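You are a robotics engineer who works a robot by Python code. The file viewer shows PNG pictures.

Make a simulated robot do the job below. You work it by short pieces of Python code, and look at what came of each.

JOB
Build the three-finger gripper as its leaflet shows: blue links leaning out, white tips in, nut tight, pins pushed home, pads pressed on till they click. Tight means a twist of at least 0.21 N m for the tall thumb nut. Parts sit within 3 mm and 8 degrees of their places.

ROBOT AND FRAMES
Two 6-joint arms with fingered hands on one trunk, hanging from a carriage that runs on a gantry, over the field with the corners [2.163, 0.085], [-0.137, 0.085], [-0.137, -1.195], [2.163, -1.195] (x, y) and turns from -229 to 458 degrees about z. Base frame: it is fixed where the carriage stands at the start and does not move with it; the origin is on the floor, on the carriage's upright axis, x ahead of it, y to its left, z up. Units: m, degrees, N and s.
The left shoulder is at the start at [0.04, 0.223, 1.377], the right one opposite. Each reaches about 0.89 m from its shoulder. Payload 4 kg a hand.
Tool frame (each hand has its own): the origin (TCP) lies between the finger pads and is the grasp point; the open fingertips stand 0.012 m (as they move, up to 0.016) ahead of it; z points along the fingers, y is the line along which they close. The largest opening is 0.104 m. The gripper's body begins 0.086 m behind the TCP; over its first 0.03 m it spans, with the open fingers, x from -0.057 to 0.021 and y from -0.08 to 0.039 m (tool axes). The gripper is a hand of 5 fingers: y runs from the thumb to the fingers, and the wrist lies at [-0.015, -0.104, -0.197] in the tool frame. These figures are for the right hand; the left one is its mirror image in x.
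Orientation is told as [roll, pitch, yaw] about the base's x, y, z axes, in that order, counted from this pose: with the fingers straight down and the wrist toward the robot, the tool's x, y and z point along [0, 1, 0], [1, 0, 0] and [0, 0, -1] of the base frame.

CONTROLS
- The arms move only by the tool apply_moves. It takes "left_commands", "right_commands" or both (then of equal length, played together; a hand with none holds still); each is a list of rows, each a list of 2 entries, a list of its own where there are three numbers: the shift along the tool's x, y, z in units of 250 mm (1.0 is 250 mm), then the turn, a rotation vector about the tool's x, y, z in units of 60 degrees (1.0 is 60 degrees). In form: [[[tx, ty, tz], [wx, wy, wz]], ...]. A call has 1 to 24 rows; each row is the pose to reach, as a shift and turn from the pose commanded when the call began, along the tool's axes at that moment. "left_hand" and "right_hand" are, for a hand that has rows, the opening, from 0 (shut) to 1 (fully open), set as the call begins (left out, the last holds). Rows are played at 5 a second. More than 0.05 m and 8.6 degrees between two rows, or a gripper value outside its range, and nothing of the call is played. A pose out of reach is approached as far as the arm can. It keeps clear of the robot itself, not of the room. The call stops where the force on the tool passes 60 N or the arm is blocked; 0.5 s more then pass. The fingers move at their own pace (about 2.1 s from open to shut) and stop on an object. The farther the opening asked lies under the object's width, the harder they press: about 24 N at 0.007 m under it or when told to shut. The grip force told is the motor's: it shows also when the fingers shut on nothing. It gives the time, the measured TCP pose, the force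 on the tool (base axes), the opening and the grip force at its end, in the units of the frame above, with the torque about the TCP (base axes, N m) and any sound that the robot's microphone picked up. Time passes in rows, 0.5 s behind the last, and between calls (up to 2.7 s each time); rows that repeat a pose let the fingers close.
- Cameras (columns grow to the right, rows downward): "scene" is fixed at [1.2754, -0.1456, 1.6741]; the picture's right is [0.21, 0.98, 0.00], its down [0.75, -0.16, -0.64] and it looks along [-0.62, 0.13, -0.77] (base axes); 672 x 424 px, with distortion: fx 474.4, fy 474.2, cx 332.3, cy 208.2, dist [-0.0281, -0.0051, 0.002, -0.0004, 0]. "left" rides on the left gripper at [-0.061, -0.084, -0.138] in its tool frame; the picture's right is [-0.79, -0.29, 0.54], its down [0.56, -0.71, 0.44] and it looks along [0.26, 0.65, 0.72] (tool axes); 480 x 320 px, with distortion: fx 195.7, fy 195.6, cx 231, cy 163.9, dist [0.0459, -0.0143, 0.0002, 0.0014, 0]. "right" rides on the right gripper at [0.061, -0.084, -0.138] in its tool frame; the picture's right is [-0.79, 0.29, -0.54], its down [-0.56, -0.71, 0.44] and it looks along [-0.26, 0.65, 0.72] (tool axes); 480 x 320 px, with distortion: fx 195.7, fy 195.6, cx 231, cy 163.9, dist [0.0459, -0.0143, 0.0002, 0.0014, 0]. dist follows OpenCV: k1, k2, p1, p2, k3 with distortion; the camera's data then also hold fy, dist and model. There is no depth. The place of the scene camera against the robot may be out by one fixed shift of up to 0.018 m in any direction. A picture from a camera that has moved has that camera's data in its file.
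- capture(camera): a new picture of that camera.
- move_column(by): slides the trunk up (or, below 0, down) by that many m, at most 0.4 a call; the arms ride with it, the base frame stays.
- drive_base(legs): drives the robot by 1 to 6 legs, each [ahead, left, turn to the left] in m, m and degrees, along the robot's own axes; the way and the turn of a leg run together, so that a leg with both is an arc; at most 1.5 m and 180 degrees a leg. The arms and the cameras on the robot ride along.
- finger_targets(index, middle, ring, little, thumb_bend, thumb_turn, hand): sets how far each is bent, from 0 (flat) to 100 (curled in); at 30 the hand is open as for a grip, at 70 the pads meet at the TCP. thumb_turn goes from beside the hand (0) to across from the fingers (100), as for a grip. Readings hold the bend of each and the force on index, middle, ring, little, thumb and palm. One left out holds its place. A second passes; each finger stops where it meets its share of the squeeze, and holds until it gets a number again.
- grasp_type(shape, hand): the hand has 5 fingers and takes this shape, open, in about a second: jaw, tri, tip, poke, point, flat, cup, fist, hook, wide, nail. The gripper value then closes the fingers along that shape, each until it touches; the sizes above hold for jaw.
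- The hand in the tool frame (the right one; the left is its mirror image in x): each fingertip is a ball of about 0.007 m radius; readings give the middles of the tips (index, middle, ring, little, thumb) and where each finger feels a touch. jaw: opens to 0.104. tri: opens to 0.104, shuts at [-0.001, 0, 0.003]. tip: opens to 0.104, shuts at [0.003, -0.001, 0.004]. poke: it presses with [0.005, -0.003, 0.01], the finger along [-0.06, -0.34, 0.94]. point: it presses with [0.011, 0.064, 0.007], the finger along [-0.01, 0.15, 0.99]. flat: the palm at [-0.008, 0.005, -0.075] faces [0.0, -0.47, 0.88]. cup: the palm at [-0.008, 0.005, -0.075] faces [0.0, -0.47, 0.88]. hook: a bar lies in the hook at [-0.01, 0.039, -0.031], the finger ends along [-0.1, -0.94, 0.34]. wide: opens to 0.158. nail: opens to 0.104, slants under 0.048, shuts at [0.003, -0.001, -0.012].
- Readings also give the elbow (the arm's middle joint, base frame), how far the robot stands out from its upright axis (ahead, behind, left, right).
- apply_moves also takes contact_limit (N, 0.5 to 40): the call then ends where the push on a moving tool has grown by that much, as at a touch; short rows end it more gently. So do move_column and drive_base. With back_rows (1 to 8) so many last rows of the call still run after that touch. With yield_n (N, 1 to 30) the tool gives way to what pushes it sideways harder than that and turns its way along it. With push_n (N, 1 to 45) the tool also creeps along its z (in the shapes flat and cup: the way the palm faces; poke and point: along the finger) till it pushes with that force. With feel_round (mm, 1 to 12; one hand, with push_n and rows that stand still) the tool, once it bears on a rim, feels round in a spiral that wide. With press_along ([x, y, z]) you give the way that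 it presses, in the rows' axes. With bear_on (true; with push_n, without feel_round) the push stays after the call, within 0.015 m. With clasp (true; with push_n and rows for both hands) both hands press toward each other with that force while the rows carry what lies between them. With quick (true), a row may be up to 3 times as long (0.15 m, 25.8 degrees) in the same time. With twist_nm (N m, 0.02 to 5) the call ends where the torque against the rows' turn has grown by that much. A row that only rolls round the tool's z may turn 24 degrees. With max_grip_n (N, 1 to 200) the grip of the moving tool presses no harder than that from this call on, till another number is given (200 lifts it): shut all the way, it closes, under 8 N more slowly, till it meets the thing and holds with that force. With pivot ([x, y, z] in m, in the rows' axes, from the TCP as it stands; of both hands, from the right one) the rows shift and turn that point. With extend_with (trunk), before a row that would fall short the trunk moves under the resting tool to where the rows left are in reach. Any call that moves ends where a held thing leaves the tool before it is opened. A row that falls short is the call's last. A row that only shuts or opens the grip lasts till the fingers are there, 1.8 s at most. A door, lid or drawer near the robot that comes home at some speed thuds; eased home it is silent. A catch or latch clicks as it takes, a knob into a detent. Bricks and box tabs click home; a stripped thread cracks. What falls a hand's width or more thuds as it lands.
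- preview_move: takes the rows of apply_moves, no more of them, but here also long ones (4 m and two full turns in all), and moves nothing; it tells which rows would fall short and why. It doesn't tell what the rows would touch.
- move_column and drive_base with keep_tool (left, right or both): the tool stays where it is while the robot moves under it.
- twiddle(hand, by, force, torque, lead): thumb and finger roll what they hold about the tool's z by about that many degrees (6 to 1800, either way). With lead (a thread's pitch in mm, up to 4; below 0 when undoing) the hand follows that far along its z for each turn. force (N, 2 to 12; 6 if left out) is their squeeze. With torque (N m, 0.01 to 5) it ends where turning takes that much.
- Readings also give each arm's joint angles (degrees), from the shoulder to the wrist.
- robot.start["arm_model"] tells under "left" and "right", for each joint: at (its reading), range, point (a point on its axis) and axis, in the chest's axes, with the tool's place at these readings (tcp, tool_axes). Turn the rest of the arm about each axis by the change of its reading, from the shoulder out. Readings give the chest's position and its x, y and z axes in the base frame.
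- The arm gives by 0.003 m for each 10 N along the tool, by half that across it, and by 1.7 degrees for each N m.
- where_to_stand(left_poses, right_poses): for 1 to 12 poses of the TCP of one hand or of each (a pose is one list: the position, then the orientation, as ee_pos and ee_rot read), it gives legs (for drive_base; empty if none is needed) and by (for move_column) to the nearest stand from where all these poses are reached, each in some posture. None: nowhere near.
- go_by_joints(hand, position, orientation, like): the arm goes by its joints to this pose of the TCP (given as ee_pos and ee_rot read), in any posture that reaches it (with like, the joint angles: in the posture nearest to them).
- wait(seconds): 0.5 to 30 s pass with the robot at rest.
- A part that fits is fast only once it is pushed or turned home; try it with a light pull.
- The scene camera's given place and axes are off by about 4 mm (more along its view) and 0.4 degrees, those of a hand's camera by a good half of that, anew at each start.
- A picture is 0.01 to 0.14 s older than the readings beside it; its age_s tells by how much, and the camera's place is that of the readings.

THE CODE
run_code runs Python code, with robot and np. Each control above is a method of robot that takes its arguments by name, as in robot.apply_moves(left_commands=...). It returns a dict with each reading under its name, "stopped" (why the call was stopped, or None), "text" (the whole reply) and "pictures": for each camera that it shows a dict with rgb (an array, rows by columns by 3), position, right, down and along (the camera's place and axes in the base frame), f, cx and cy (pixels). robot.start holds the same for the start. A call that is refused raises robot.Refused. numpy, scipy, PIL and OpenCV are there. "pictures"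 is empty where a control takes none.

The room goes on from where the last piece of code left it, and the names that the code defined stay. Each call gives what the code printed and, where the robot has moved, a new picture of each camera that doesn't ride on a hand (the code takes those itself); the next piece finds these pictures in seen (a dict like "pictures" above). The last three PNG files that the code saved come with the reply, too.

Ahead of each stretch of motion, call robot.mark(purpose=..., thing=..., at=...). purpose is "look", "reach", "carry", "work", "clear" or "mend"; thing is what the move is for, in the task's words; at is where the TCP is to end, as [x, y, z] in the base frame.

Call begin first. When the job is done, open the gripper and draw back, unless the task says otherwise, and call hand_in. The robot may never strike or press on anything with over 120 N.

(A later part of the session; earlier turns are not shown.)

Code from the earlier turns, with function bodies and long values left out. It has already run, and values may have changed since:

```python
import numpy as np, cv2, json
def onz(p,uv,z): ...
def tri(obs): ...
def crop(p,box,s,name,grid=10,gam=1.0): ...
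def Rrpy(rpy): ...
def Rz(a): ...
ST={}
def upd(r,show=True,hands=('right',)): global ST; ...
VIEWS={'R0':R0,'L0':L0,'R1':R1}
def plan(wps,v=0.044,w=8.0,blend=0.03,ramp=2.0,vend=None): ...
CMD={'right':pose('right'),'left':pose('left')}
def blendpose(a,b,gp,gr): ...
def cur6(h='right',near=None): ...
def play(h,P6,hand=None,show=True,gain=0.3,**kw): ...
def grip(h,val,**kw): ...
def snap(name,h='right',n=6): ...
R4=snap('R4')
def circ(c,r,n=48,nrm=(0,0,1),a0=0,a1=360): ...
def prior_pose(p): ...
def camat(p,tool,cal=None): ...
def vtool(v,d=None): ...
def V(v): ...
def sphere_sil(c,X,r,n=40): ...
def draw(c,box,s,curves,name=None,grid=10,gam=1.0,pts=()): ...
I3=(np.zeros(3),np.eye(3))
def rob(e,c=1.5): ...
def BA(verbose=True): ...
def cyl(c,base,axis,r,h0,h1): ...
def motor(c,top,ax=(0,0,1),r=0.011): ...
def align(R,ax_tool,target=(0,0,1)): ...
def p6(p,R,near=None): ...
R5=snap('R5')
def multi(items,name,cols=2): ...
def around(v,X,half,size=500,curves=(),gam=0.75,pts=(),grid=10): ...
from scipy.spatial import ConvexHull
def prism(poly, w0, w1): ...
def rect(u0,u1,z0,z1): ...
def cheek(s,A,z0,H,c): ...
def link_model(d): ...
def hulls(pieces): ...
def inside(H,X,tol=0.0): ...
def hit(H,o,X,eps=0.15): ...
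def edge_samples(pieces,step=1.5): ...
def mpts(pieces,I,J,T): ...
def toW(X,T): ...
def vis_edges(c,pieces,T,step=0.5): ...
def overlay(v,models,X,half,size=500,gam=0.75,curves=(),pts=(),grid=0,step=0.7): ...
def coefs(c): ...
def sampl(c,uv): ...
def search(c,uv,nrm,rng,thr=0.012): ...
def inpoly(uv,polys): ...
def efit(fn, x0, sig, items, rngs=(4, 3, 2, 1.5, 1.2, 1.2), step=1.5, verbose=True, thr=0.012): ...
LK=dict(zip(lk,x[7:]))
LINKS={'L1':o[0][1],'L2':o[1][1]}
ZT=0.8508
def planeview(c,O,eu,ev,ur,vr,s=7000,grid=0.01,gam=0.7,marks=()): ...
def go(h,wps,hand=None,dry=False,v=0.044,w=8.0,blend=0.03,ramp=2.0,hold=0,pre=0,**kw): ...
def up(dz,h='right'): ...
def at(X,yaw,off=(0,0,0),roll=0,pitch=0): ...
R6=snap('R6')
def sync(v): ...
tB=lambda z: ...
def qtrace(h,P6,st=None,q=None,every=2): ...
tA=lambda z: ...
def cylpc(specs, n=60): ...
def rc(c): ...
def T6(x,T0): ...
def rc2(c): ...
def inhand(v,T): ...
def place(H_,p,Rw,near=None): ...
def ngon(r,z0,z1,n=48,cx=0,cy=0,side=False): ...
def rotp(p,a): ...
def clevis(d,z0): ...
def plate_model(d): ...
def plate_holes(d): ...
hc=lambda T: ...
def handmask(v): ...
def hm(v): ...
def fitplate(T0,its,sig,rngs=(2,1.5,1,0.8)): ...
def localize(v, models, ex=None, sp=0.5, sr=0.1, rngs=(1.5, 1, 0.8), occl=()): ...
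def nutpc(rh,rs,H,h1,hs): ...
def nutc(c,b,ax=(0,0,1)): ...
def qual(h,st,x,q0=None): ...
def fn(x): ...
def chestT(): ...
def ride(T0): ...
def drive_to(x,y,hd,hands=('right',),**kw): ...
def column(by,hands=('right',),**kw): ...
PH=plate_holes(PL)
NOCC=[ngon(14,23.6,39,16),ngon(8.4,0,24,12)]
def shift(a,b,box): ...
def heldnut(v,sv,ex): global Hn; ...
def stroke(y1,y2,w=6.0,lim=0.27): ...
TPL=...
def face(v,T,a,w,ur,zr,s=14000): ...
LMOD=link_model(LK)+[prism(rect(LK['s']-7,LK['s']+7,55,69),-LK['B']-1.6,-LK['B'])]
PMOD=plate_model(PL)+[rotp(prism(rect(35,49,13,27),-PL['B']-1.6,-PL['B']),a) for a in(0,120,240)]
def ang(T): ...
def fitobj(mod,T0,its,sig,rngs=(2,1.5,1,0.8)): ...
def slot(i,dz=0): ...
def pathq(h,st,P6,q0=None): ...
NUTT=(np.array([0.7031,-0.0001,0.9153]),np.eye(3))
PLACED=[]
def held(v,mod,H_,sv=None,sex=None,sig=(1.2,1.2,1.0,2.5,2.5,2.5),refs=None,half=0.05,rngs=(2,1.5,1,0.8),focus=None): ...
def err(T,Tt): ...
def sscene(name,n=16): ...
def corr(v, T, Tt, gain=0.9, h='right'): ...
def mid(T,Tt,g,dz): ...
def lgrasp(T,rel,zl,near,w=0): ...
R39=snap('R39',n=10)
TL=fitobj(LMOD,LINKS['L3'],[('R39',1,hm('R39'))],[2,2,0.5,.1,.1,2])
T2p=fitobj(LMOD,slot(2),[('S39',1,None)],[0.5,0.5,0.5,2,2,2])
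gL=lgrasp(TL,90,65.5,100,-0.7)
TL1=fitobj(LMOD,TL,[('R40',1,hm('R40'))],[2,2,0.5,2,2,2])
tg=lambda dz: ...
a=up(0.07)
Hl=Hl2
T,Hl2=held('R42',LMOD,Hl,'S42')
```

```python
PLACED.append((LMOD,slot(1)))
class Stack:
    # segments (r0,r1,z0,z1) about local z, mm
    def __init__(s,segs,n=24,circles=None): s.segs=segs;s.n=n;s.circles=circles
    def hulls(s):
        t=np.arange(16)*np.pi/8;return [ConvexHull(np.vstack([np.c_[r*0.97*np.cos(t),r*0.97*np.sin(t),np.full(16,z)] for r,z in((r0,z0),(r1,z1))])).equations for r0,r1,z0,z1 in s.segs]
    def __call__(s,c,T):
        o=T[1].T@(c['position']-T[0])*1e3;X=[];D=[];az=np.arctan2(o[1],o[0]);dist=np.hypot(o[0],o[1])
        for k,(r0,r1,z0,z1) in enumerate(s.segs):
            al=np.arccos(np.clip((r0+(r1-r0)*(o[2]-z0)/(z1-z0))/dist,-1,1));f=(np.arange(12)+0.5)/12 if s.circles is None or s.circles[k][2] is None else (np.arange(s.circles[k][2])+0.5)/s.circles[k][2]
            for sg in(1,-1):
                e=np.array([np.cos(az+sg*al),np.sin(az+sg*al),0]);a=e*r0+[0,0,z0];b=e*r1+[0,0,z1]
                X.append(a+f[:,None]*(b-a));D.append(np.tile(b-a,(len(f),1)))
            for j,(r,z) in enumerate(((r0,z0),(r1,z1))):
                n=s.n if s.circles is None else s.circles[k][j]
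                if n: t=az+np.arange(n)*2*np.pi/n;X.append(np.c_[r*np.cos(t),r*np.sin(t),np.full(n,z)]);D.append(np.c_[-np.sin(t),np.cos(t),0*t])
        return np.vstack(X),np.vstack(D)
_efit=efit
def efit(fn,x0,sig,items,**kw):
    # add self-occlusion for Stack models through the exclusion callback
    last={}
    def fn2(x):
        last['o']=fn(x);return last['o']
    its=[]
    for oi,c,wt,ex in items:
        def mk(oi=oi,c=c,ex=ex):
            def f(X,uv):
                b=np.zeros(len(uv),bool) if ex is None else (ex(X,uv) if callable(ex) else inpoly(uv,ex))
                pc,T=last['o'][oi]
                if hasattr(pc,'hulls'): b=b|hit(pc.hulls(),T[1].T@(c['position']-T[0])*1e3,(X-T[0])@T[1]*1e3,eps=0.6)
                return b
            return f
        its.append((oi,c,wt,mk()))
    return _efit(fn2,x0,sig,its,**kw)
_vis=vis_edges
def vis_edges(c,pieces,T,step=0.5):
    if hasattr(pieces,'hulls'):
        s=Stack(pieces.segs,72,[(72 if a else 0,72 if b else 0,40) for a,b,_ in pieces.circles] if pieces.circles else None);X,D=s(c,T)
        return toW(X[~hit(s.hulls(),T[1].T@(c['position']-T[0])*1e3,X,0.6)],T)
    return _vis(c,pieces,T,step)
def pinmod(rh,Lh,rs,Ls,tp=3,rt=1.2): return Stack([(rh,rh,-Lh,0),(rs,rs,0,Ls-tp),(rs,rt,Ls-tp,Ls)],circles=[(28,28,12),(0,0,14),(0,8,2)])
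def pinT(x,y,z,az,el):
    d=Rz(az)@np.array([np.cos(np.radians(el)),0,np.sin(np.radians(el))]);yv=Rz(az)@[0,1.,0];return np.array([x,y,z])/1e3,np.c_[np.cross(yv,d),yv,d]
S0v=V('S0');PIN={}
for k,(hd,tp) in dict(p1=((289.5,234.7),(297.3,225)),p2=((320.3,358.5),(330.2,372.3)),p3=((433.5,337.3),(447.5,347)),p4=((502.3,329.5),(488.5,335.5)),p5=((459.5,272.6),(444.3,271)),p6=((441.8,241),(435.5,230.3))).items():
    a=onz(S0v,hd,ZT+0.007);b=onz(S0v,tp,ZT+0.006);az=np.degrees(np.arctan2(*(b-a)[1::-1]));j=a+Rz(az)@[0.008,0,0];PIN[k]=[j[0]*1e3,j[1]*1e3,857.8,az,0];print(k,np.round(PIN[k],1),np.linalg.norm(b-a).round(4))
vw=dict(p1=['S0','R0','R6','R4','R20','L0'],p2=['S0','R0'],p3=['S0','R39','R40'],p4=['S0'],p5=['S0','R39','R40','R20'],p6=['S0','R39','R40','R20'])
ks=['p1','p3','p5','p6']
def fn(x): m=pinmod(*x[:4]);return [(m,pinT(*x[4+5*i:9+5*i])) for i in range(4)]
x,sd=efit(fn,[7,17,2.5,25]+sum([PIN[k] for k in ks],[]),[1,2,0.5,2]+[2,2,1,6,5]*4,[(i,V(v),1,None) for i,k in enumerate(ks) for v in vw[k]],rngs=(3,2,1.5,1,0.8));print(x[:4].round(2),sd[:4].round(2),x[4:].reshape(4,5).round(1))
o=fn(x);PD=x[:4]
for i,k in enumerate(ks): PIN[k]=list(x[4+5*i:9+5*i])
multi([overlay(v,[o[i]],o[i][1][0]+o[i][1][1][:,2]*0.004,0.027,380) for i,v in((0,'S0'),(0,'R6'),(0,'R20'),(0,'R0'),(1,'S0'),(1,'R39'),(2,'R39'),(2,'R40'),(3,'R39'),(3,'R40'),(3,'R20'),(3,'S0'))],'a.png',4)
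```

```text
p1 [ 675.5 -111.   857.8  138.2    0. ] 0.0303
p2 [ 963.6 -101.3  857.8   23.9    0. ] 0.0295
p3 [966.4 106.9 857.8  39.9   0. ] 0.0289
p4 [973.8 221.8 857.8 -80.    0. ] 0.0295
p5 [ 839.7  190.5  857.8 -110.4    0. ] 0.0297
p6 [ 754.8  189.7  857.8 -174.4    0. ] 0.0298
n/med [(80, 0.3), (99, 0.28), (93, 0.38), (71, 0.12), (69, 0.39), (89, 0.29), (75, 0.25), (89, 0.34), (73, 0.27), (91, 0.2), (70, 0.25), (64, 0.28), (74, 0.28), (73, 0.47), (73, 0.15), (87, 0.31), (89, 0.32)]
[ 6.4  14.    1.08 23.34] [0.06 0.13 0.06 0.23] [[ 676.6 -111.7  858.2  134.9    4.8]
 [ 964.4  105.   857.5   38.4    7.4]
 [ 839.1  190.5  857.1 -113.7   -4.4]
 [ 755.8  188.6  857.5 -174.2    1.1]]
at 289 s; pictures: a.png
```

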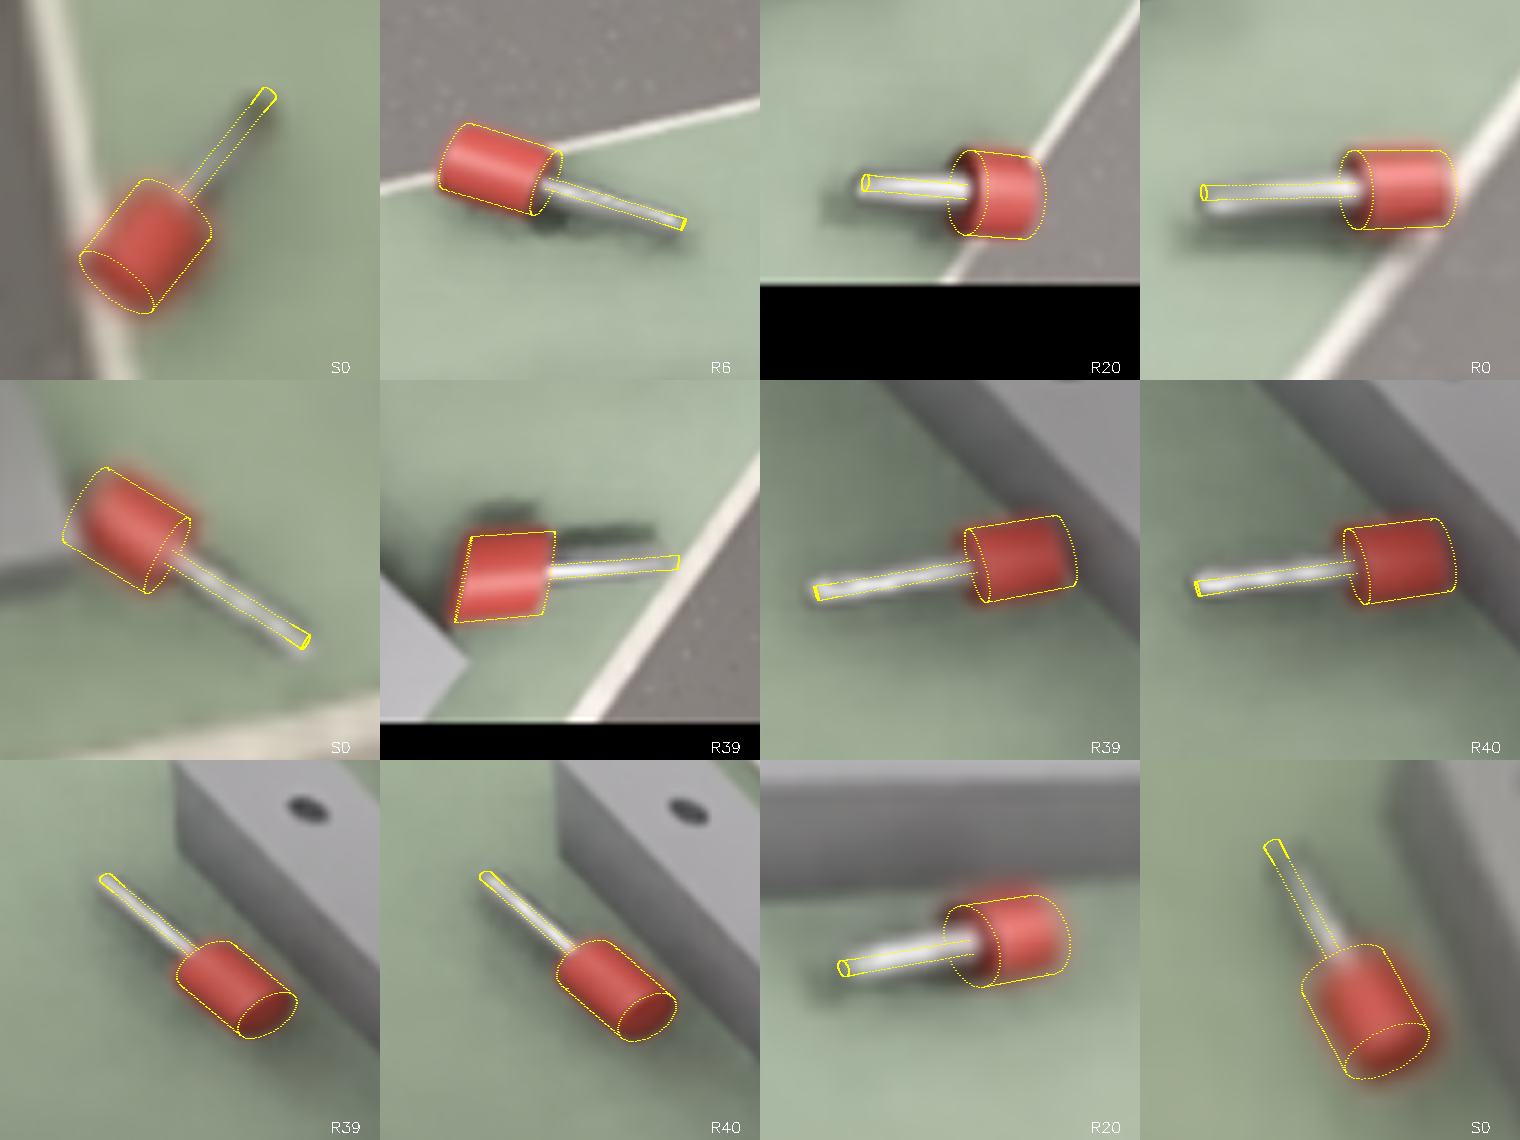

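```python
def boxm(x0,x1,y0,y1,h): return [prism(rect(x0,x1,0,h),y0,y1)]
W0=(np.array([0,0,ZT]),np.eye(3))
x,sd=efit(lambda x:[(boxm(*x),W0)],[724,962,208,236,24],[4,4,3,3,3],[(0,V(v),1,None) for v in('S42','S0','R39','R40','R20','L0')],rngs=(3,2,1.5,1),step=3);print(x.round(1));RACK=x
x,sd=efit(lambda x:[(boxm(*x),W0)],[855,965,-91,92,14],[4,4,3,3,3],[(0,V(v),1,None) for v in('S42','R0','R39','R40','L0','R4')],rngs=(3,2,1.5,1),step=3);print(x.round(1));TRAY=x
FIX=[(boxm(*RACK),W0),(boxm(*TRAY),W0)]
multi([crop(R5,(0,205,50,275),7,None,gam=0.8),crop(R4,(0,212,50,282),7,None,gam=0.8),crop(R39,(120,265,170,305),9,None,gam=0.8),crop(R6,(72,130,127,165),8,None,gam=0.8)],'a.png',4)
multi([overlay('S42',FIX,(0.96,0.2,0.86),0.06,500),overlay('S42',FIX,(0.96,0.1,0.86),0.045,500),overlay('S42',FIX,(0.96,-0.1,0.86),0.045,500),overlay('R39',FIX,(0.79,0.2,0.86),0.07,500),overlay('R39',FIX,(0.96,0.11,0.86),0.04,500),overlay('R0',FIX,(0.96,-0.1,0.86),0.05,500)],'b.png',3)
```

```text
n/med [(287, 0.34), (277, 0.34), (231, 0.62), (255, 0.22), (277, 0.27), (202, 0.15)]
[723.4 962.  206.4 234.7  24.3]
n/med [(297, 0.13), (267, 0.33), (41, 0.26), (25, 0.82), (222, 0.36), (50, 0.53)]
[853.7 964.  -89.2  91.5  14.4]
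at 289 s; pictures: a.png, b.png
```

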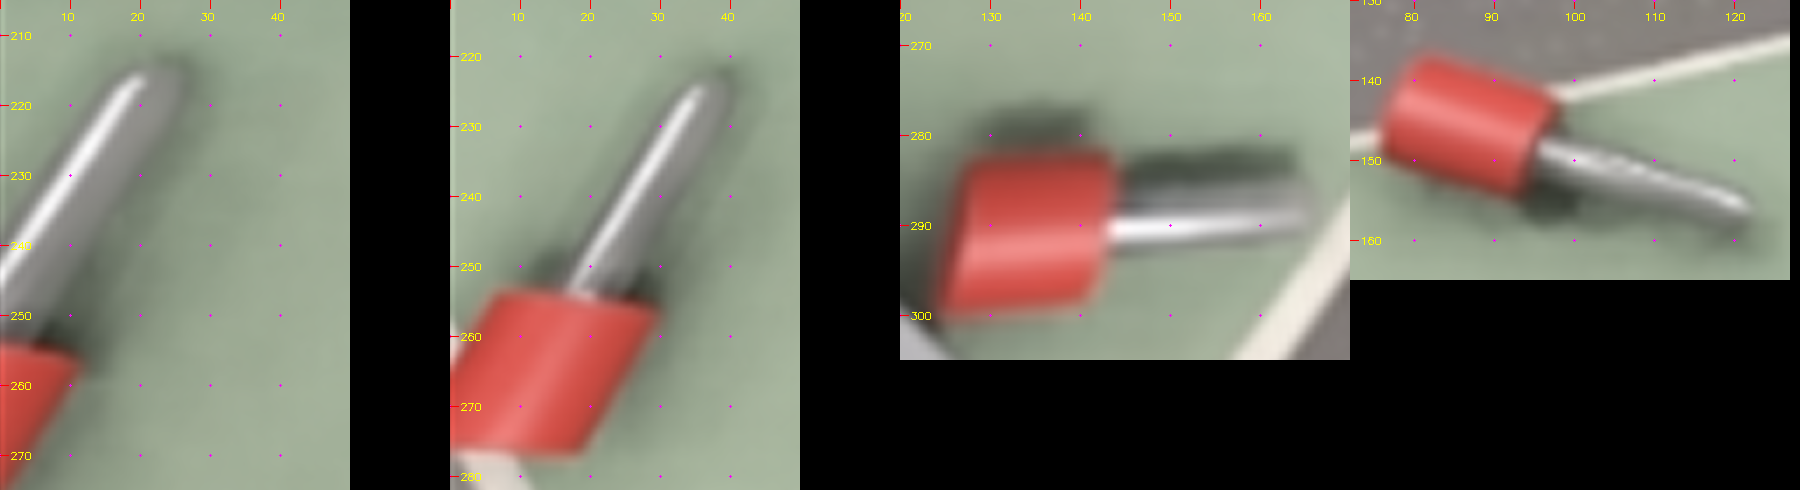

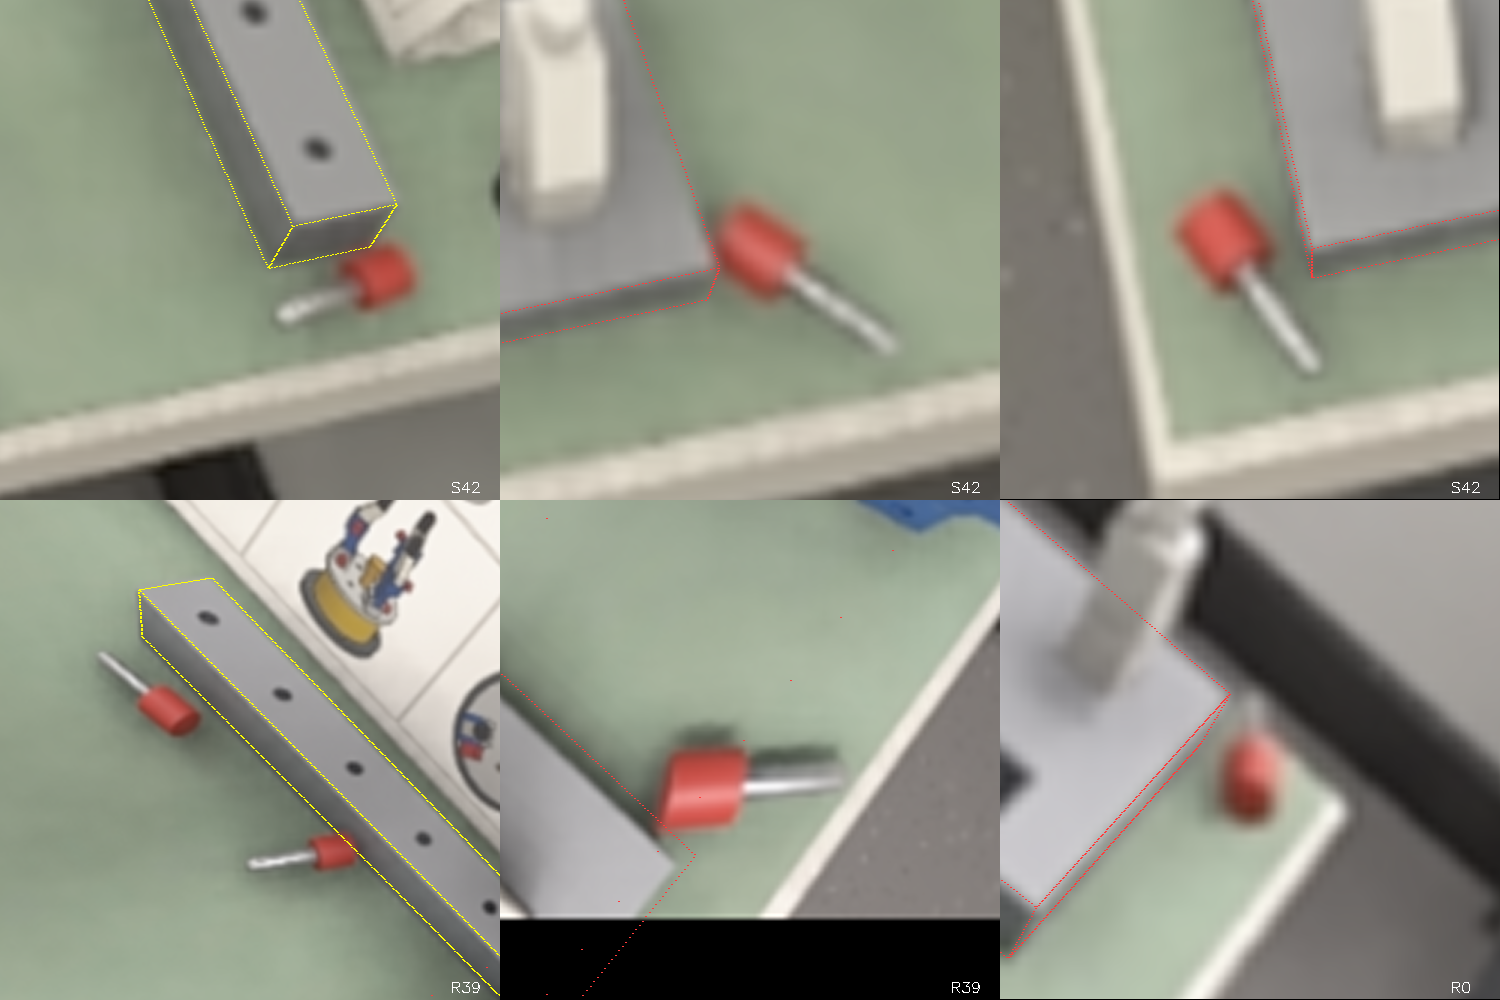

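```python
tp,e=tri([(V('R4'),(37.7,224)),(V('R5'),(22.7,214.5)),(V('R6'),(122,156.5)),(V('S0'),(297.3,225)),(V('R0'),(138.5,152))]);print(tp,e)
PM=pinmod(6.5,14,2.5,24,1.5,1.6);PHEAD=Stack([(6.5,6.5,-14,0)],circles=[(28,28,12)])
def pinfit(T0,its,sig,tips=(),rngs=(2,1.5,1,0.8),mod=None):
    mod=mod or PHEAD
    x,sd=efit(lambda x:[(mod,T6(x,T0))],np.zeros(6),sig,[(0,V(v),w,ex) for v,w,ex in its],rngs=rngs);print('fit',x.round(2),sd.round(2));return T6(x,T0)
def pindir(T): d=T[1][:,2];return np.degrees(np.arctan2(d[1],d[0])),np.degrees(np.arcsin(d[2]))
d=tp-np.array([0.6766,-0.1117,0.8573]);print(np.degrees(np.arctan2(d[1],d[0])),np.linalg.norm(d),d[2])
TP1=pinT(676.6,-111.7,857.3,np.degrees(np.arctan2(d[1],d[0])),0)
POFF=np.array([-0.0015,0,0.0045])
def pgrasp(T,near,dz=0.0):
    y=(pindir(T)[0]-90-near+180)%360-180+near;hc_=T[0]-T[1][:,2]*0.007
    return at(np.r_[hc_[:2],ZT+0.0065+dz],y,POFF)
gp=pgrasp(TP1,45);print(gp)
st=(0.37,-0.43,90,1.567)
print(pathq('right',st,plan([[0.616,-0.107,1.03,0,0,177],gp+[0,0,0.13,0,0,0],gp])),pathq('right',st,plan([gp,[0.69,-0.065,0.94,0,-12,27],[0.675,-0.04,0.93,0,-12,27]])))
```

```text
[ 0.65957467 -0.09557337  0.8572375 ] [0.6, 0.3, 0.6, 0.7, 0.6]
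136.55282875867107 0.023450666569145823 -6.250459323331459e-05
[ 0.68059305 -0.11548227  0.8618      0.          0.         46.55282876]
(18, 11) (15, 7)
at 289 s; pictures: none, as the robot has not moved
```

```python
robot.mark(purpose='clear',thing='blue link',at=up(0.045)[:3].tolist())
grip('right',0.39,show=False)
go('right',[up(0.048)],show=False)
robot.mark(purpose='reach',thing='pin',at=gp[:3].tolist())
drive_to(0.37,-0.43,90.5)
go('right',[gp+[-0.015,0,0.13,0,0,55],gp+[0,0,0.06,0,0,0],gp+[0,0,0.022,0,0,0]],hand=0.24,v=0.04,w=8,blend=0.04)
R43=snap('R43',n=10);sscene('S43');print(ST['right_fingertips'])
T=pinfit(TP1,[('R43',1,hm('R43'))],[2,2,0.2,0.01,0.01,3])
multi([overlay('R43',[(PM,T)],T[0]+[0,0,0.012],0.04,750,grid=10),overlay('S43',PLACED+[(PM,T)],(0.69,-0.05,0.9),0.11,750)],'a.png',2)
crop(R43,(0,0,480,320),3,'c.png',grid=20)
```

```text
rows 3 ik err 0.0mm margin 23 maxdq 5 elbow z 1.24 qend [-11.  19. 111.  56. -92. -76.]
t 292.9 stopped: None
right pos [0.6158, -0.1066, 1.0324] rot [0.3, -0.6, 177.8] F [-0.5, -0.1, -0.2] M [0.01, -0.03, -0.04] gap 0.0412 grip 0.0 [0.0, 0.1, 0.0, 0.1, 0.0, 0.1]
stand [ 0.371  -0.4304 90.4985  1.5659] [array([-1.1,  1. ,  2.4])]
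rows 19 ik err 0.0mm margin 20 maxdq 12 elbow z 1.23 qend [-19.  -2.  78. -45. -39.  74.]
t 297.1 stopped: None
right pos [0.6796, -0.1147, 0.886] rot [-0.3, -0.2, 46.7] F [-0.6, 0.3, -0.1] M [-0.01, 0.02, 0.04] gap 0.0248 grip 0.0 [0.0, 0.0, 0.0, 0.0, 0.1, 0.0]
["right joints allow a turn about the tool's z of: [120.0, -210.0]"]
  meas-cmd mm [-1.   0.8  2.2]
[[0.0071, 0.0198, 0.0035], [-0.0106, 0.0202, 0.004], [-0.0254, -0.0069, -0.0549], [-0.042, -0.0095, -0.0617], [0.0, -0.0214, 0.0029]]
n/med [(52, 0.24)]
fit [-0.15  0.87  0.    0.    0.   -0.11] [0.32 0.22 0.2  0.01 0.01 1.66]
at 297 s; pictures: scene, a.png, c.png
```

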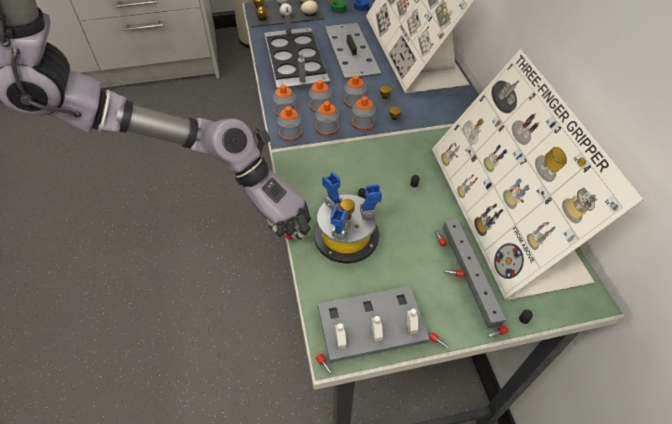

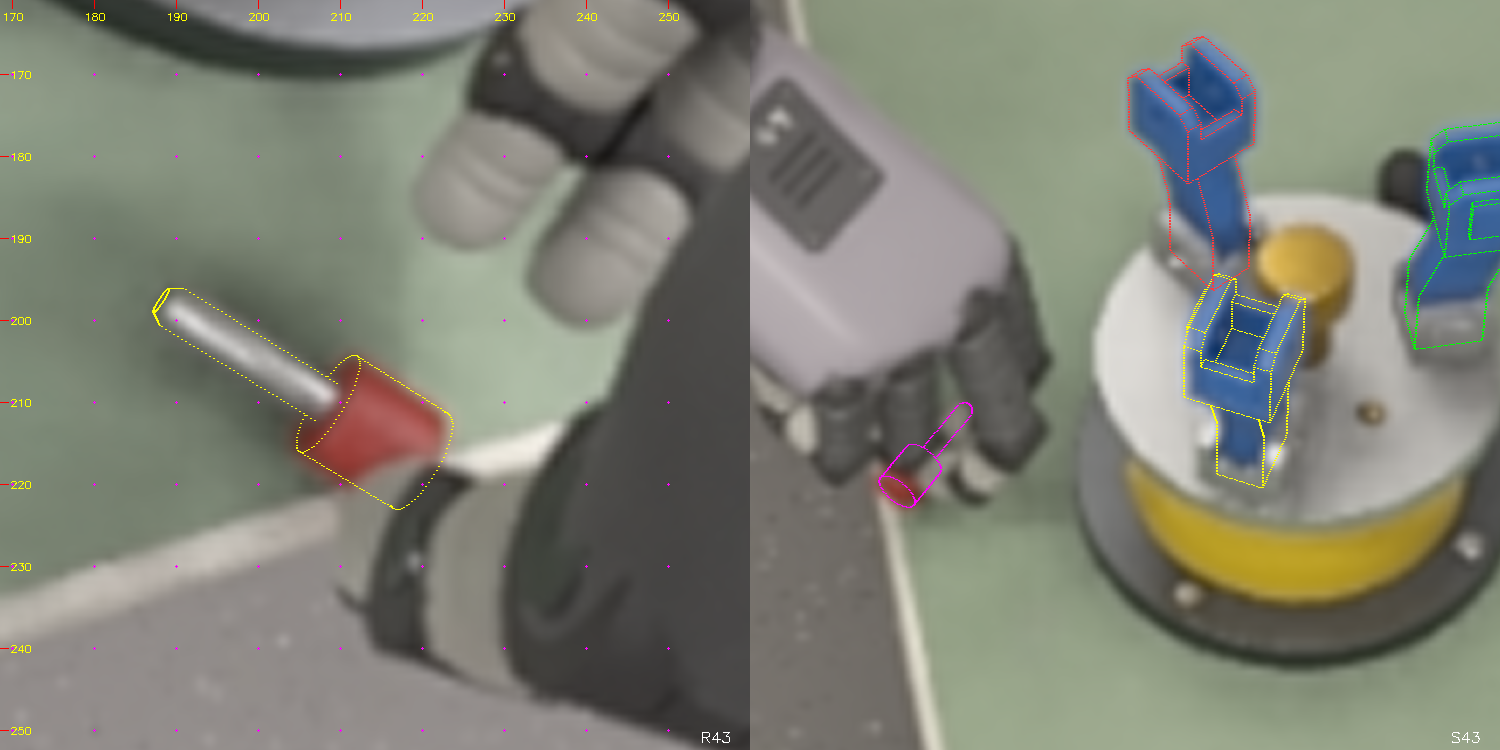

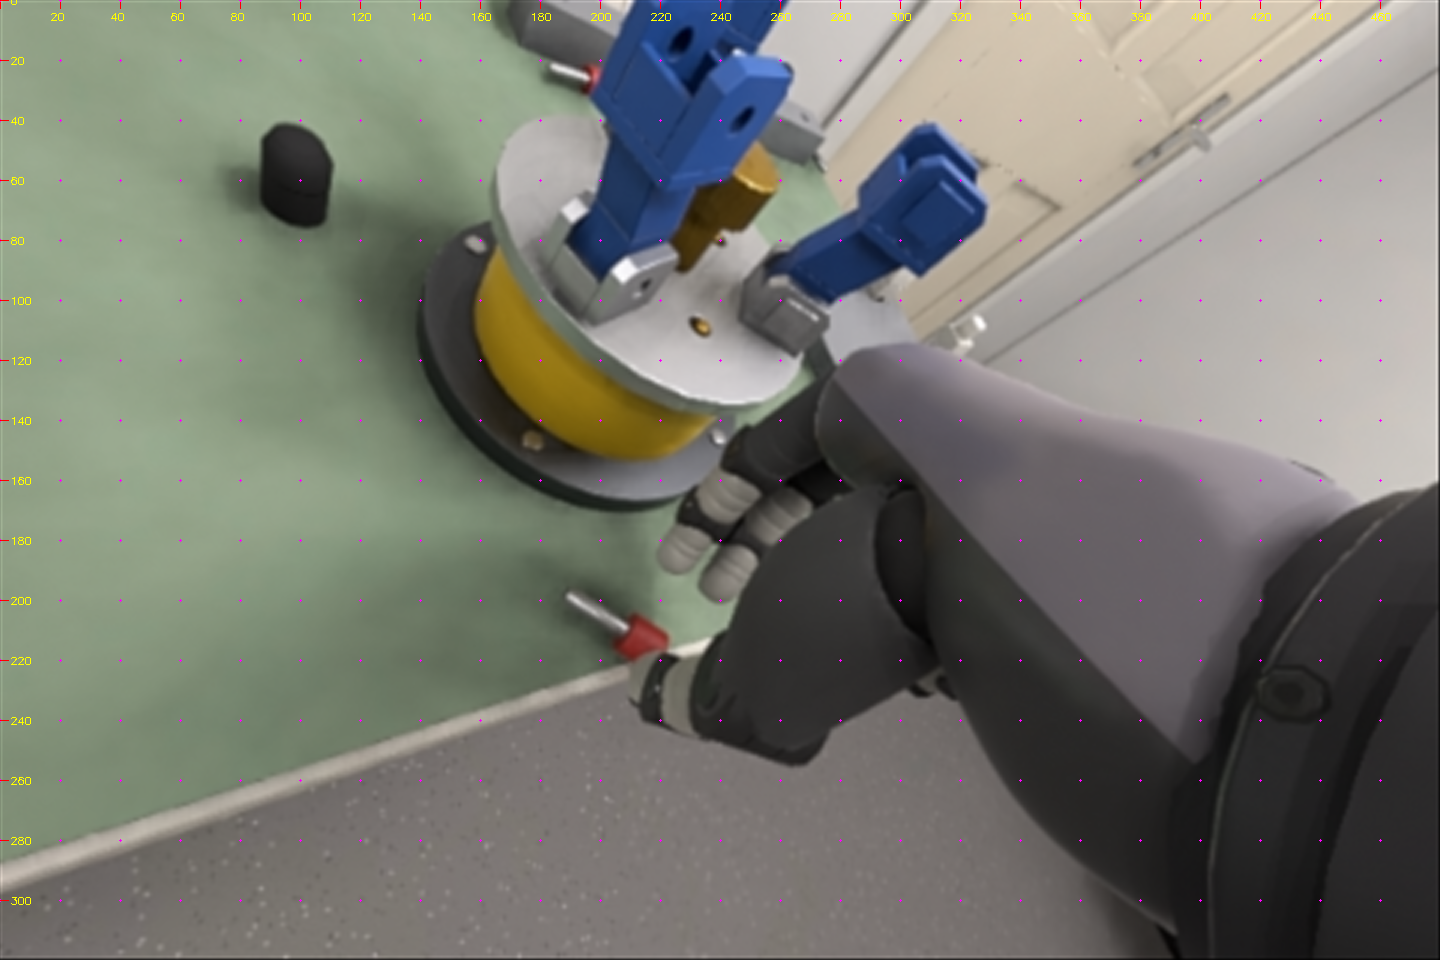

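```python
TP1=T;CMD['right']=blendpose(CMD['right'],vtool('R43'),0.8,0.5)
gp=pgrasp(TP1,45)
r=go('right',[gp+[0,0,0.008,0,0,0],gp+[0,0,-0.004,0,0,0]],v=0.004,w=2,ramp=0,blend=0.002,contact_limit=2)
R44=snap('R44',n=10);print(ST['right_fingertips'],vtool('R44')[0],gp)
T=pinfit(TP1,[('R44',1,hm('R44'))],[2,2,0.2,0.01,0.01,1]);print('head centre in tool',inhand('R44',(T[0]-T[1][:,2]*0.007,T[1]))[0])
multi([overlay('R44',[(PM,T)],T[0]+[0,0,0.003],0.03,750,grid=10)],'a.png',1)
```

```text
rows 7 ik err 0.1mm margin 21 maxdq 1 elbow z 1.23 qend [-17.  -2.  70. -50. -35.  81.]
t 299.3 stopped: stopped in row 7 (right hand): the force on the tool changed by as much as was asked; the commanded pose now lies on the row's line, as far along as the tool got
right pos [0.6798, -0.1155, 0.8625] rot [-0.3, -0.2, 46.8] F [0.7, 0.5, 1.5] M [0.0, 0.0, -0.01] gap 0.0246 grip 0.1 [1.0, 0.0, 0.0, 0.0, 0.0, 0.0]
["right joints allow a turn about the tool's z of: [120.0, -30.0]", "stopped in row 7 (right hand): the force on the tool changed by as much as was asked; the commanded pose now lies on the row's line, as far along as the tool got"]
[[0.0071, 0.0198, 0.0035], [-0.0106, 0.0202, 0.004], [-0.0254, -0.0069, -0.0549], [-0.042, -0.0095, -0.0617], [0.0, -0.0214, 0.0029]] [ 0.67986061 -0.11480571  0.8618995 ] [ 0.68043411 -0.1146203   0.8618      0.          0.         46.43909168]
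n/med [(41, 0.18)]
fit [-0.41 -0.21 -0.01  0.    0.   -0.  ] [0.31 0.19 0.2  0.01 0.01 0.9 ]
head centre in tool [-1.62063186e-03  7.21446886e-05  4.61052879e-03]
at 299 s; pictures: scene, a.png
```

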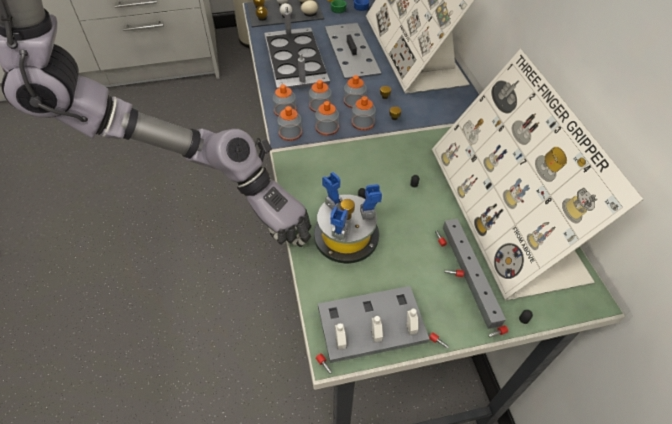

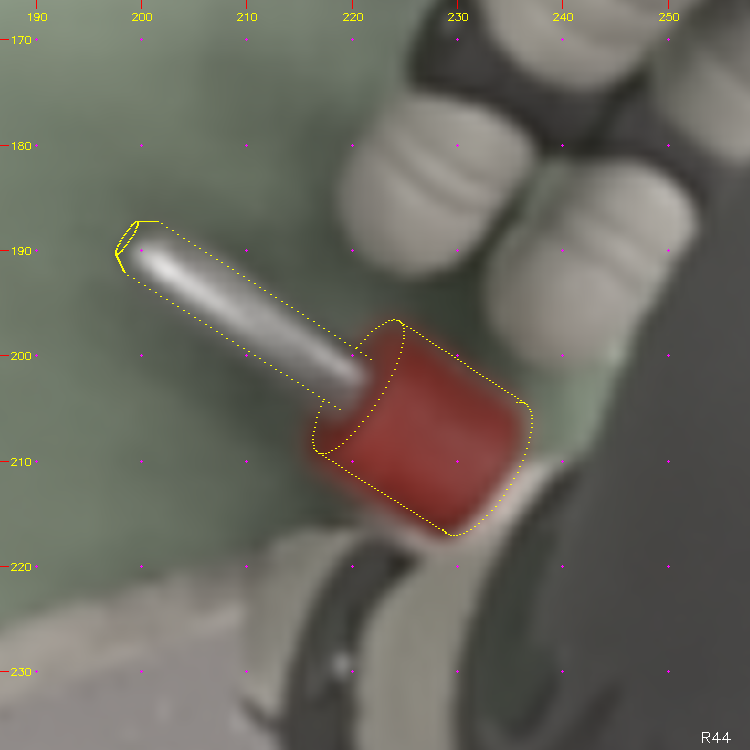

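```python
CMD['right']=(vtool('R44')[0],CMD['right'][1])
play('right',[up(0.0003)],hand=0,gain=0,max_grip_n=12,show=False)
r=upd(robot.wait(seconds=0.5)) if ST['right_finger forces'][4]<3 else upd(ST)
R45=snap('R45',n=10);print(ST['right_fingertips'])
Tg=pinfit(T,[('R45',1,hm('R45'))],[2,2,0.5,2,2,3]);print('head centre in tool',inhand('R45',(Tg[0]-Tg[1][:,2]*0.007,Tg[1]))[0])
multi([overlay('R45',[(PM,Tg)],T[0]+[0,0,0.003],0.03,750,grid=10)],'a.png',1)
```

```text
t 300.6 stopped: None
right pos [0.68, -0.1152, 0.863] rot [-0.3, -0.2, 46.8] F [-0.3, 0.2, 1.5] M [0.04, 0.05, 0.0] gap 0.0071 grip 12.0 [6.5, 2.9, 0.1, 0.0, 8.4, 0.0]
["right joints allow a turn about the tool's z of: [120.0, -30.0]"]
[[0.0063, 0.0096, 0.0052], [-0.0103, 0.0106, 0.0034], [-0.0267, -0.0071, -0.0569], [-0.0424, -0.0099, -0.0641], [-0.0019, -0.013, 0.0038]]
n/med [(10, 0.11)]
fit [-0.4   0.57 -0.01 -0.14 -0.15 -0.11] [0.82 0.64 0.49 1.94 1.93 2.76]
head centre in tool [-0.00109086 -0.00015132  0.00489172]
at 301 s; pictures: scene, a.png
```

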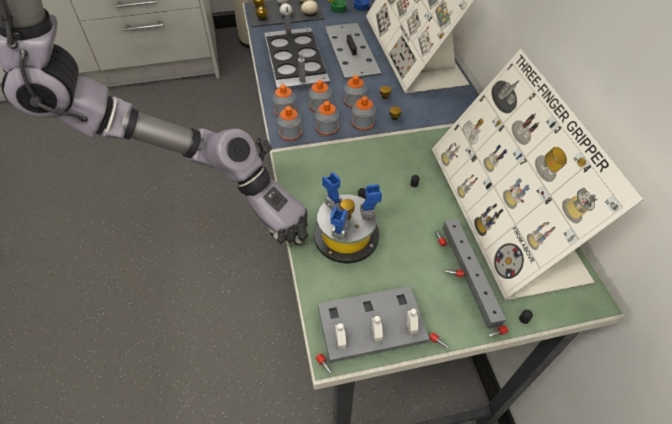

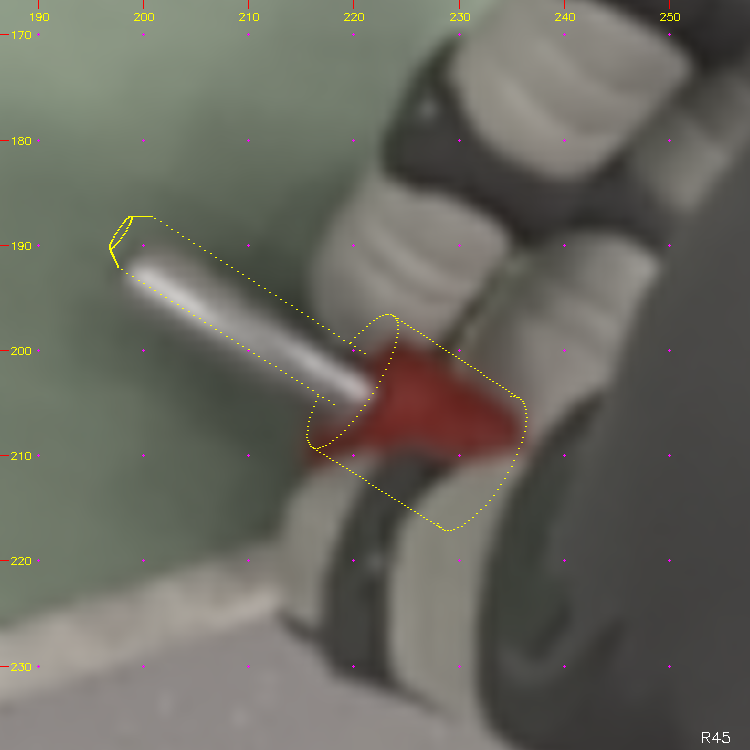

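```python
def hole(i,level=0,T=None):
    # entry point and insertion direction
    T=slot(i) if T is None else T
    p=toW(np.array([[0,12.3,10.0] if level==0 else [LK['s'],12.2,62.4]]),T)[0];return p,-T[1][:,1]
def tool_pt(v,uv,zt):
    c=camat(VIEWS[v],I3);return onz(c,uv,zt)
tip=tool_pt('R45',(198.8,192.3),0.0049);root=tool_pt('R45',(221,204.3),0.0049);print(tip,root,np.linalg.norm(tip-root))
PT={'tip':tip,'ax':(tip-root)/np.linalg.norm(tip-root)}
def pinpose(i,level,s,pitch=-12,near=None,du=0,dz=0,T=None):
    # tool pose with the pin tip s (m) before the entry face
    p,d=hole(i,level,T);yaw=np.degrees(np.arctan2(d[1],d[0]))-90;R=align(Rrpy([0,pitch,yaw]),PT['ax'],d)
    u=np.cross([0,0,1.],d)
    return p6(p-d*s+u*du+[0,0,dz]-R@PT['tip'],R,near if near is not None else cur6()[5])
t5=pinpose(2,0,0.005);print(t5)
robot.mark(purpose='carry',thing='pin',at=pinpose(2,0,-0.012)[:3].tolist())
a=up(0.07);a[3:]=(a[3:]+t5[3:])/2
go('right',[up(0.015),a,pinpose(2,0,0.018,dz=0.008),t5],v=0.022,w=5,blend=0.015);print(ST['right_fingertips'])
R46=snap('R46',n=10);sscene('S46',24)
def pinT2(tip,ax):
    ax=ax/np.linalg.norm(ax);y=np.cross([0,0,1.],ax);y/=np.linalg.norm(y);return tip-ax*0.024,np.c_[np.cross(y,ax),y,ax]
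def pinlook(v,sv,i,level,refs=None,half=0.022):
    t,R=vtool(v);Tp=pinT2(t+R@PT['tip'],R@PT['ax'])
    refs=refs or [(PMOD,TPL),(PH,TPL)]
    localize(v,refs,occl=[(NOCC,NUTT),([ngon(4,-14,26,8)],Tp)]+[o for o in PLACED if not any(o[1] is r_[1] for r_ in refs)])
    t,R=vtool(v);Tp=pinT2(t+R@PT['tip'],R@PT['ax']);p,d=hole(i,level);f=t+R@PT['tip']
    cv_=[(circ(p,0.0028,nrm=d),2),(np.array([p-d*0.035,p+d*0.02]),2)]
    u=np.cross([0,0,1.],d);print('tip rel hole (along,out,up) mm',(np.array([d,u,[0,0,1]])@(f-p)*1e3).round(2))
    multi([overlay(v,[(PM,Tp)]+[r_ for r_ in refs if not callable(r_[0])],f,half,750,curves=cv_,grid=5),overlay(sv,[(PM,Tp)]+[r_ for r_ in refs if not callable(r_[0])],f,half*1.5,750,curves=cv_,grid=5),
           around(v,f,half,750,grid=5),around(sv,f,half*1.5,750,grid=5)],'a.png',2)
pinlook('R46','S46',2,0)
```

```text
[ 0.02764475 -0.0023374   0.0049    ] [ 0.00424372 -0.00071654  0.0049    ] 0.023457097494894472
[  0.68568055  -0.06001788   0.93218532   0.84146721 -11.97089245
  23.35631757]
rows 8 ik err 0.1mm margin 15 maxdq 5 elbow z 1.22 qend [-10.  -8.  73. -65. -57. 100.]
t 302.7 stopped: None
right pos [0.6876, -0.059, 0.9312] rot [0.8, -12.1, 23.3] F [0.7, 1.1, 0.9] M [-0.03, 0.02, 0.02] gap 0.0072 grip 12.8 [7.1, 4.8, 0.0, 0.0, 11.7, 0.0]
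["right joints allow a turn about the tool's z of: [90.0, -240.0]"]
  meas-cmd mm [ 1.9  1.  -1. ]
[[0.0063, 0.0096, 0.0052], [-0.0105, 0.0108, 0.0028], [-0.0276, -0.0052, -0.0644], [-0.0434, -0.008, -0.0702], [-0.0011, -0.0118, 0.0031]]
n/med [(461, 0.3), (22, 0.47)]
R46 tool shift mm/deg [-0.69 -0.44 -0.23 -0.01  0.    0.  ] sd [0.23 0.13 0.31 0.09 0.1  0.09]
tip rel hole (along,out,up) mm [-4.97 -0.48 -1.31]
at 303 s; pictures: scene, a.png
```

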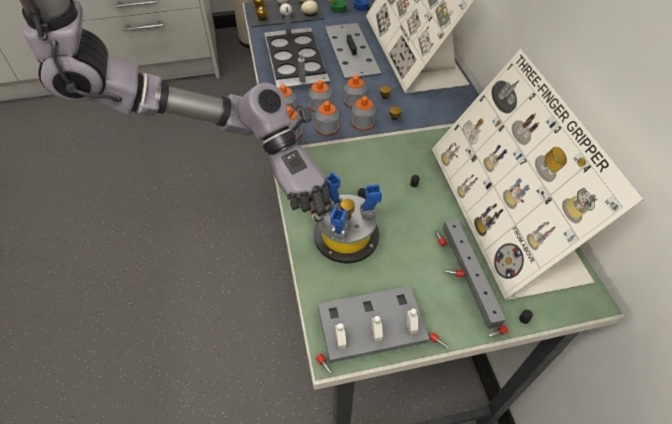

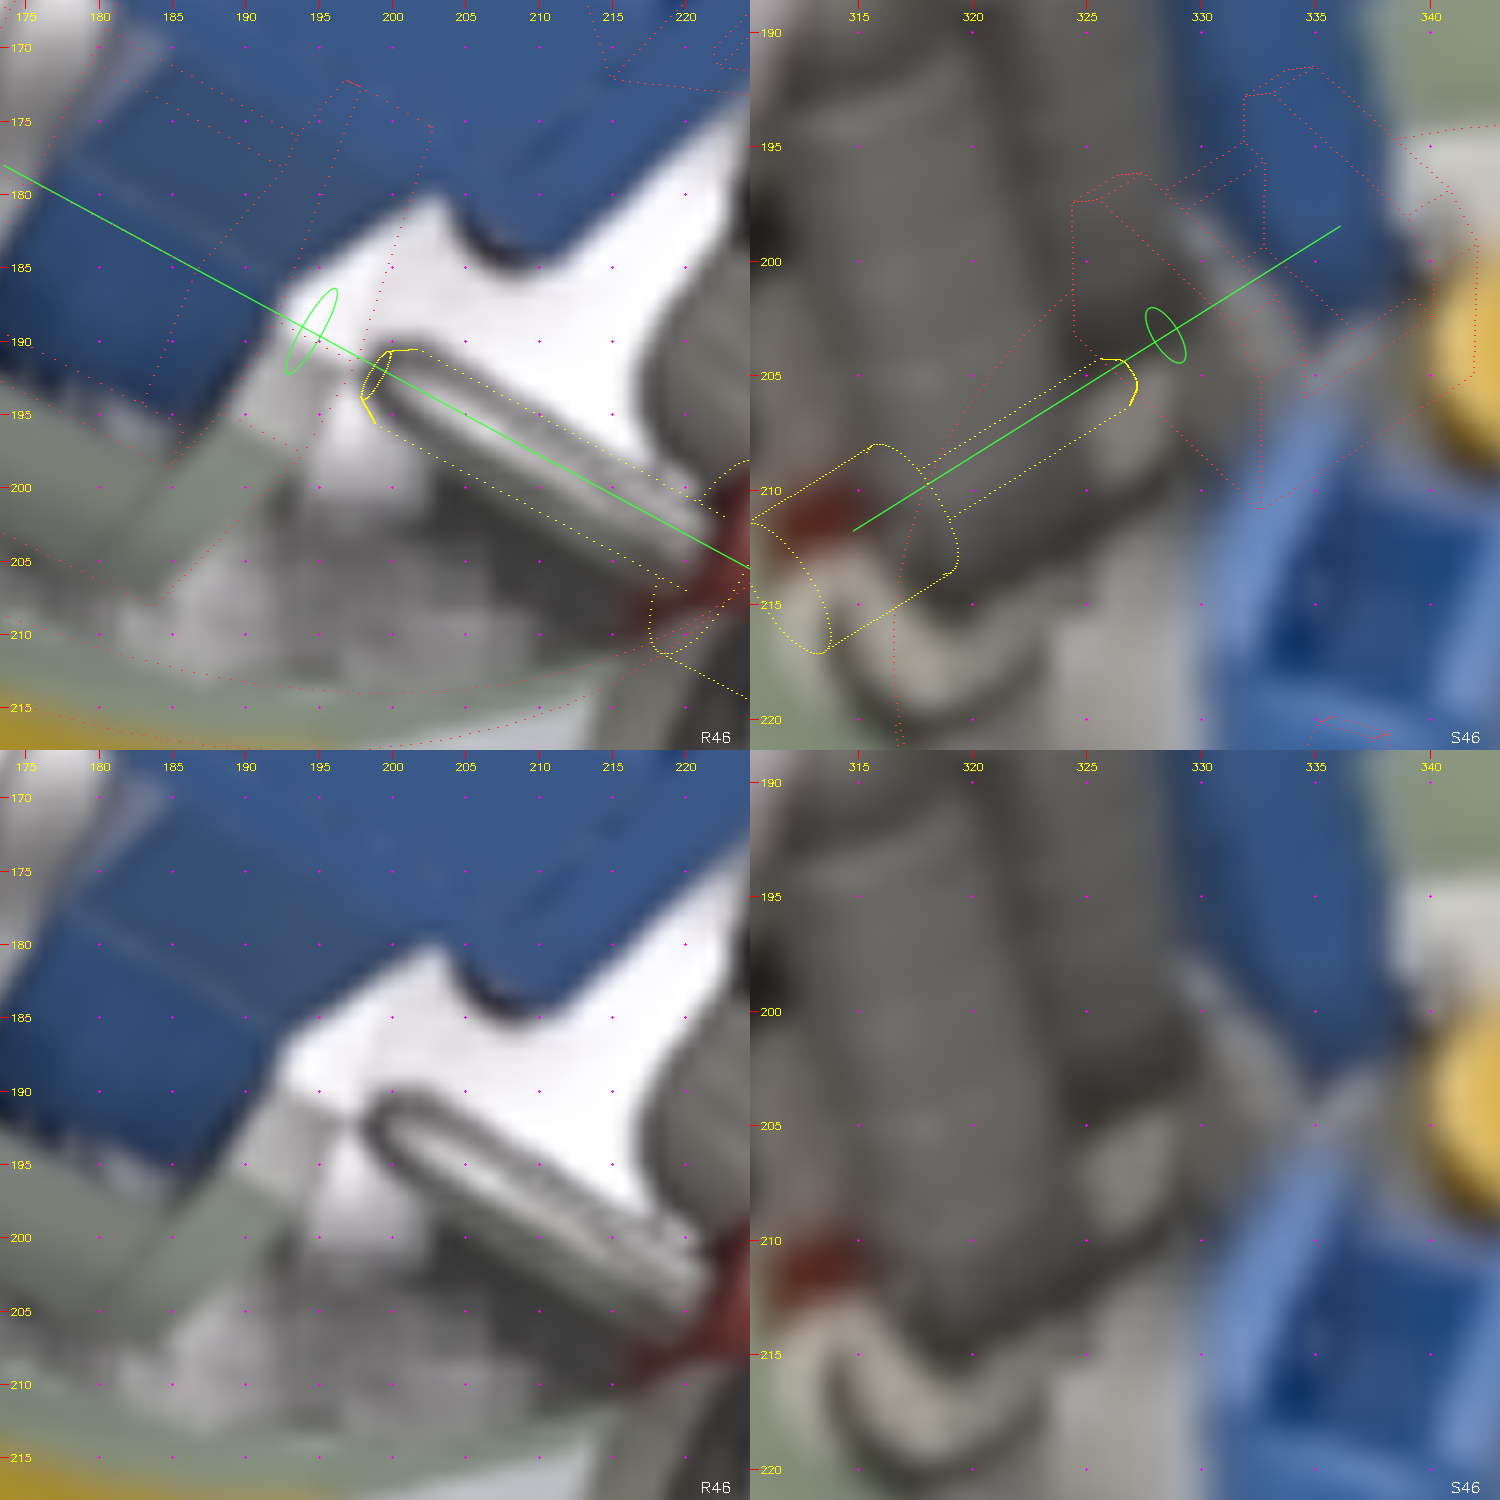

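```python
def setpin(v,uvt,uvr,zt,zr):
    tip=tool_pt(v,uvt,zt);root=tool_pt(v,uvr,zr);PT.update(tip=tip,ax=(tip-root)/np.linalg.norm(tip-root));print('tip',(tip*1e3).round(2),'root',(root*1e3).round(2),'len',(np.linalg.norm(tip-root)*1e3).round(2))
setpin('R46',(199.0,191.9),(221.3,203.9),0.0052,0.0048)
def pinstep(v,i,level,s,gain=1.0,du=0,dz=0,T=None):
    # pose that brings the tip to s before the face, from the state seen in view v, keeping the commanded rotation
    t,R=vtool(v);f=t+R@PT['tip'];p,d=hole(i,level,T);u=np.cross([0,0,1.],d);e=p+u*du+[0,0,dz]-f;e=(e-d*(e@d))*gain+d*(e@d-s)
    c=cur6();c[:3]=CMD['right'][0]+e;return c
CMD['right']=(vtool('R46')[0],CMD['right'][1])
w1,w2=pinstep('R46',2,0,0.003,0.85),pinstep('R46',2,0,-0.012,0.85)
r=go('right',[w1,w2],v=0.002,ramp=0,blend=0.0003,contact_limit=2.5);print(ST['right_fingertips'])
R47=snap('R47',n=10);sscene('S47',8);pinlook('R47','S47',2,0)
```

```text
tip [27.57 -1.73  5.2 ] root [ 4.15 -0.26  4.8 ] len 23.47
rows 9 ik err 0.0mm margin 14 maxdq 0 elbow z 1.22 qend [ -8.  -9.  70. -66. -58. 101.]
t 304.8 stopped: None
right pos [0.6781, -0.046, 0.9339] rot [0.8, -12.1, 23.4] F [0.2, -0.3, -0.2] M [0.01, -0.01, 0.0] gap 0.0071 grip 11.8 [7.1, 4.7, 0.0, 0.0, 11.8, 0.0]
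["right joints allow a turn about the tool's z of: [90.0, -240.0]"]
  meas-cmd mm [ 0.8 -0.9  1.7]
[[0.0056, 0.0097, 0.0037], [-0.0105, 0.0108, 0.0028], [-0.0276, -0.0052, -0.0644], [-0.0434, -0.008, -0.0702], [-0.0011, -0.0118, 0.0031]]
n/med [(443, 0.3), (16, 0.25)]
R47 tool shift mm/deg [-0.8  -0.35 -0.47 -0.01 -0.   -0.  ] sd [0.25 0.12 0.32 0.09 0.1  0.09]
tip rel hole (along,out,up) mm [11.37  0.39  0.4 ]
at 305 s; pictures: scene, a.png
```

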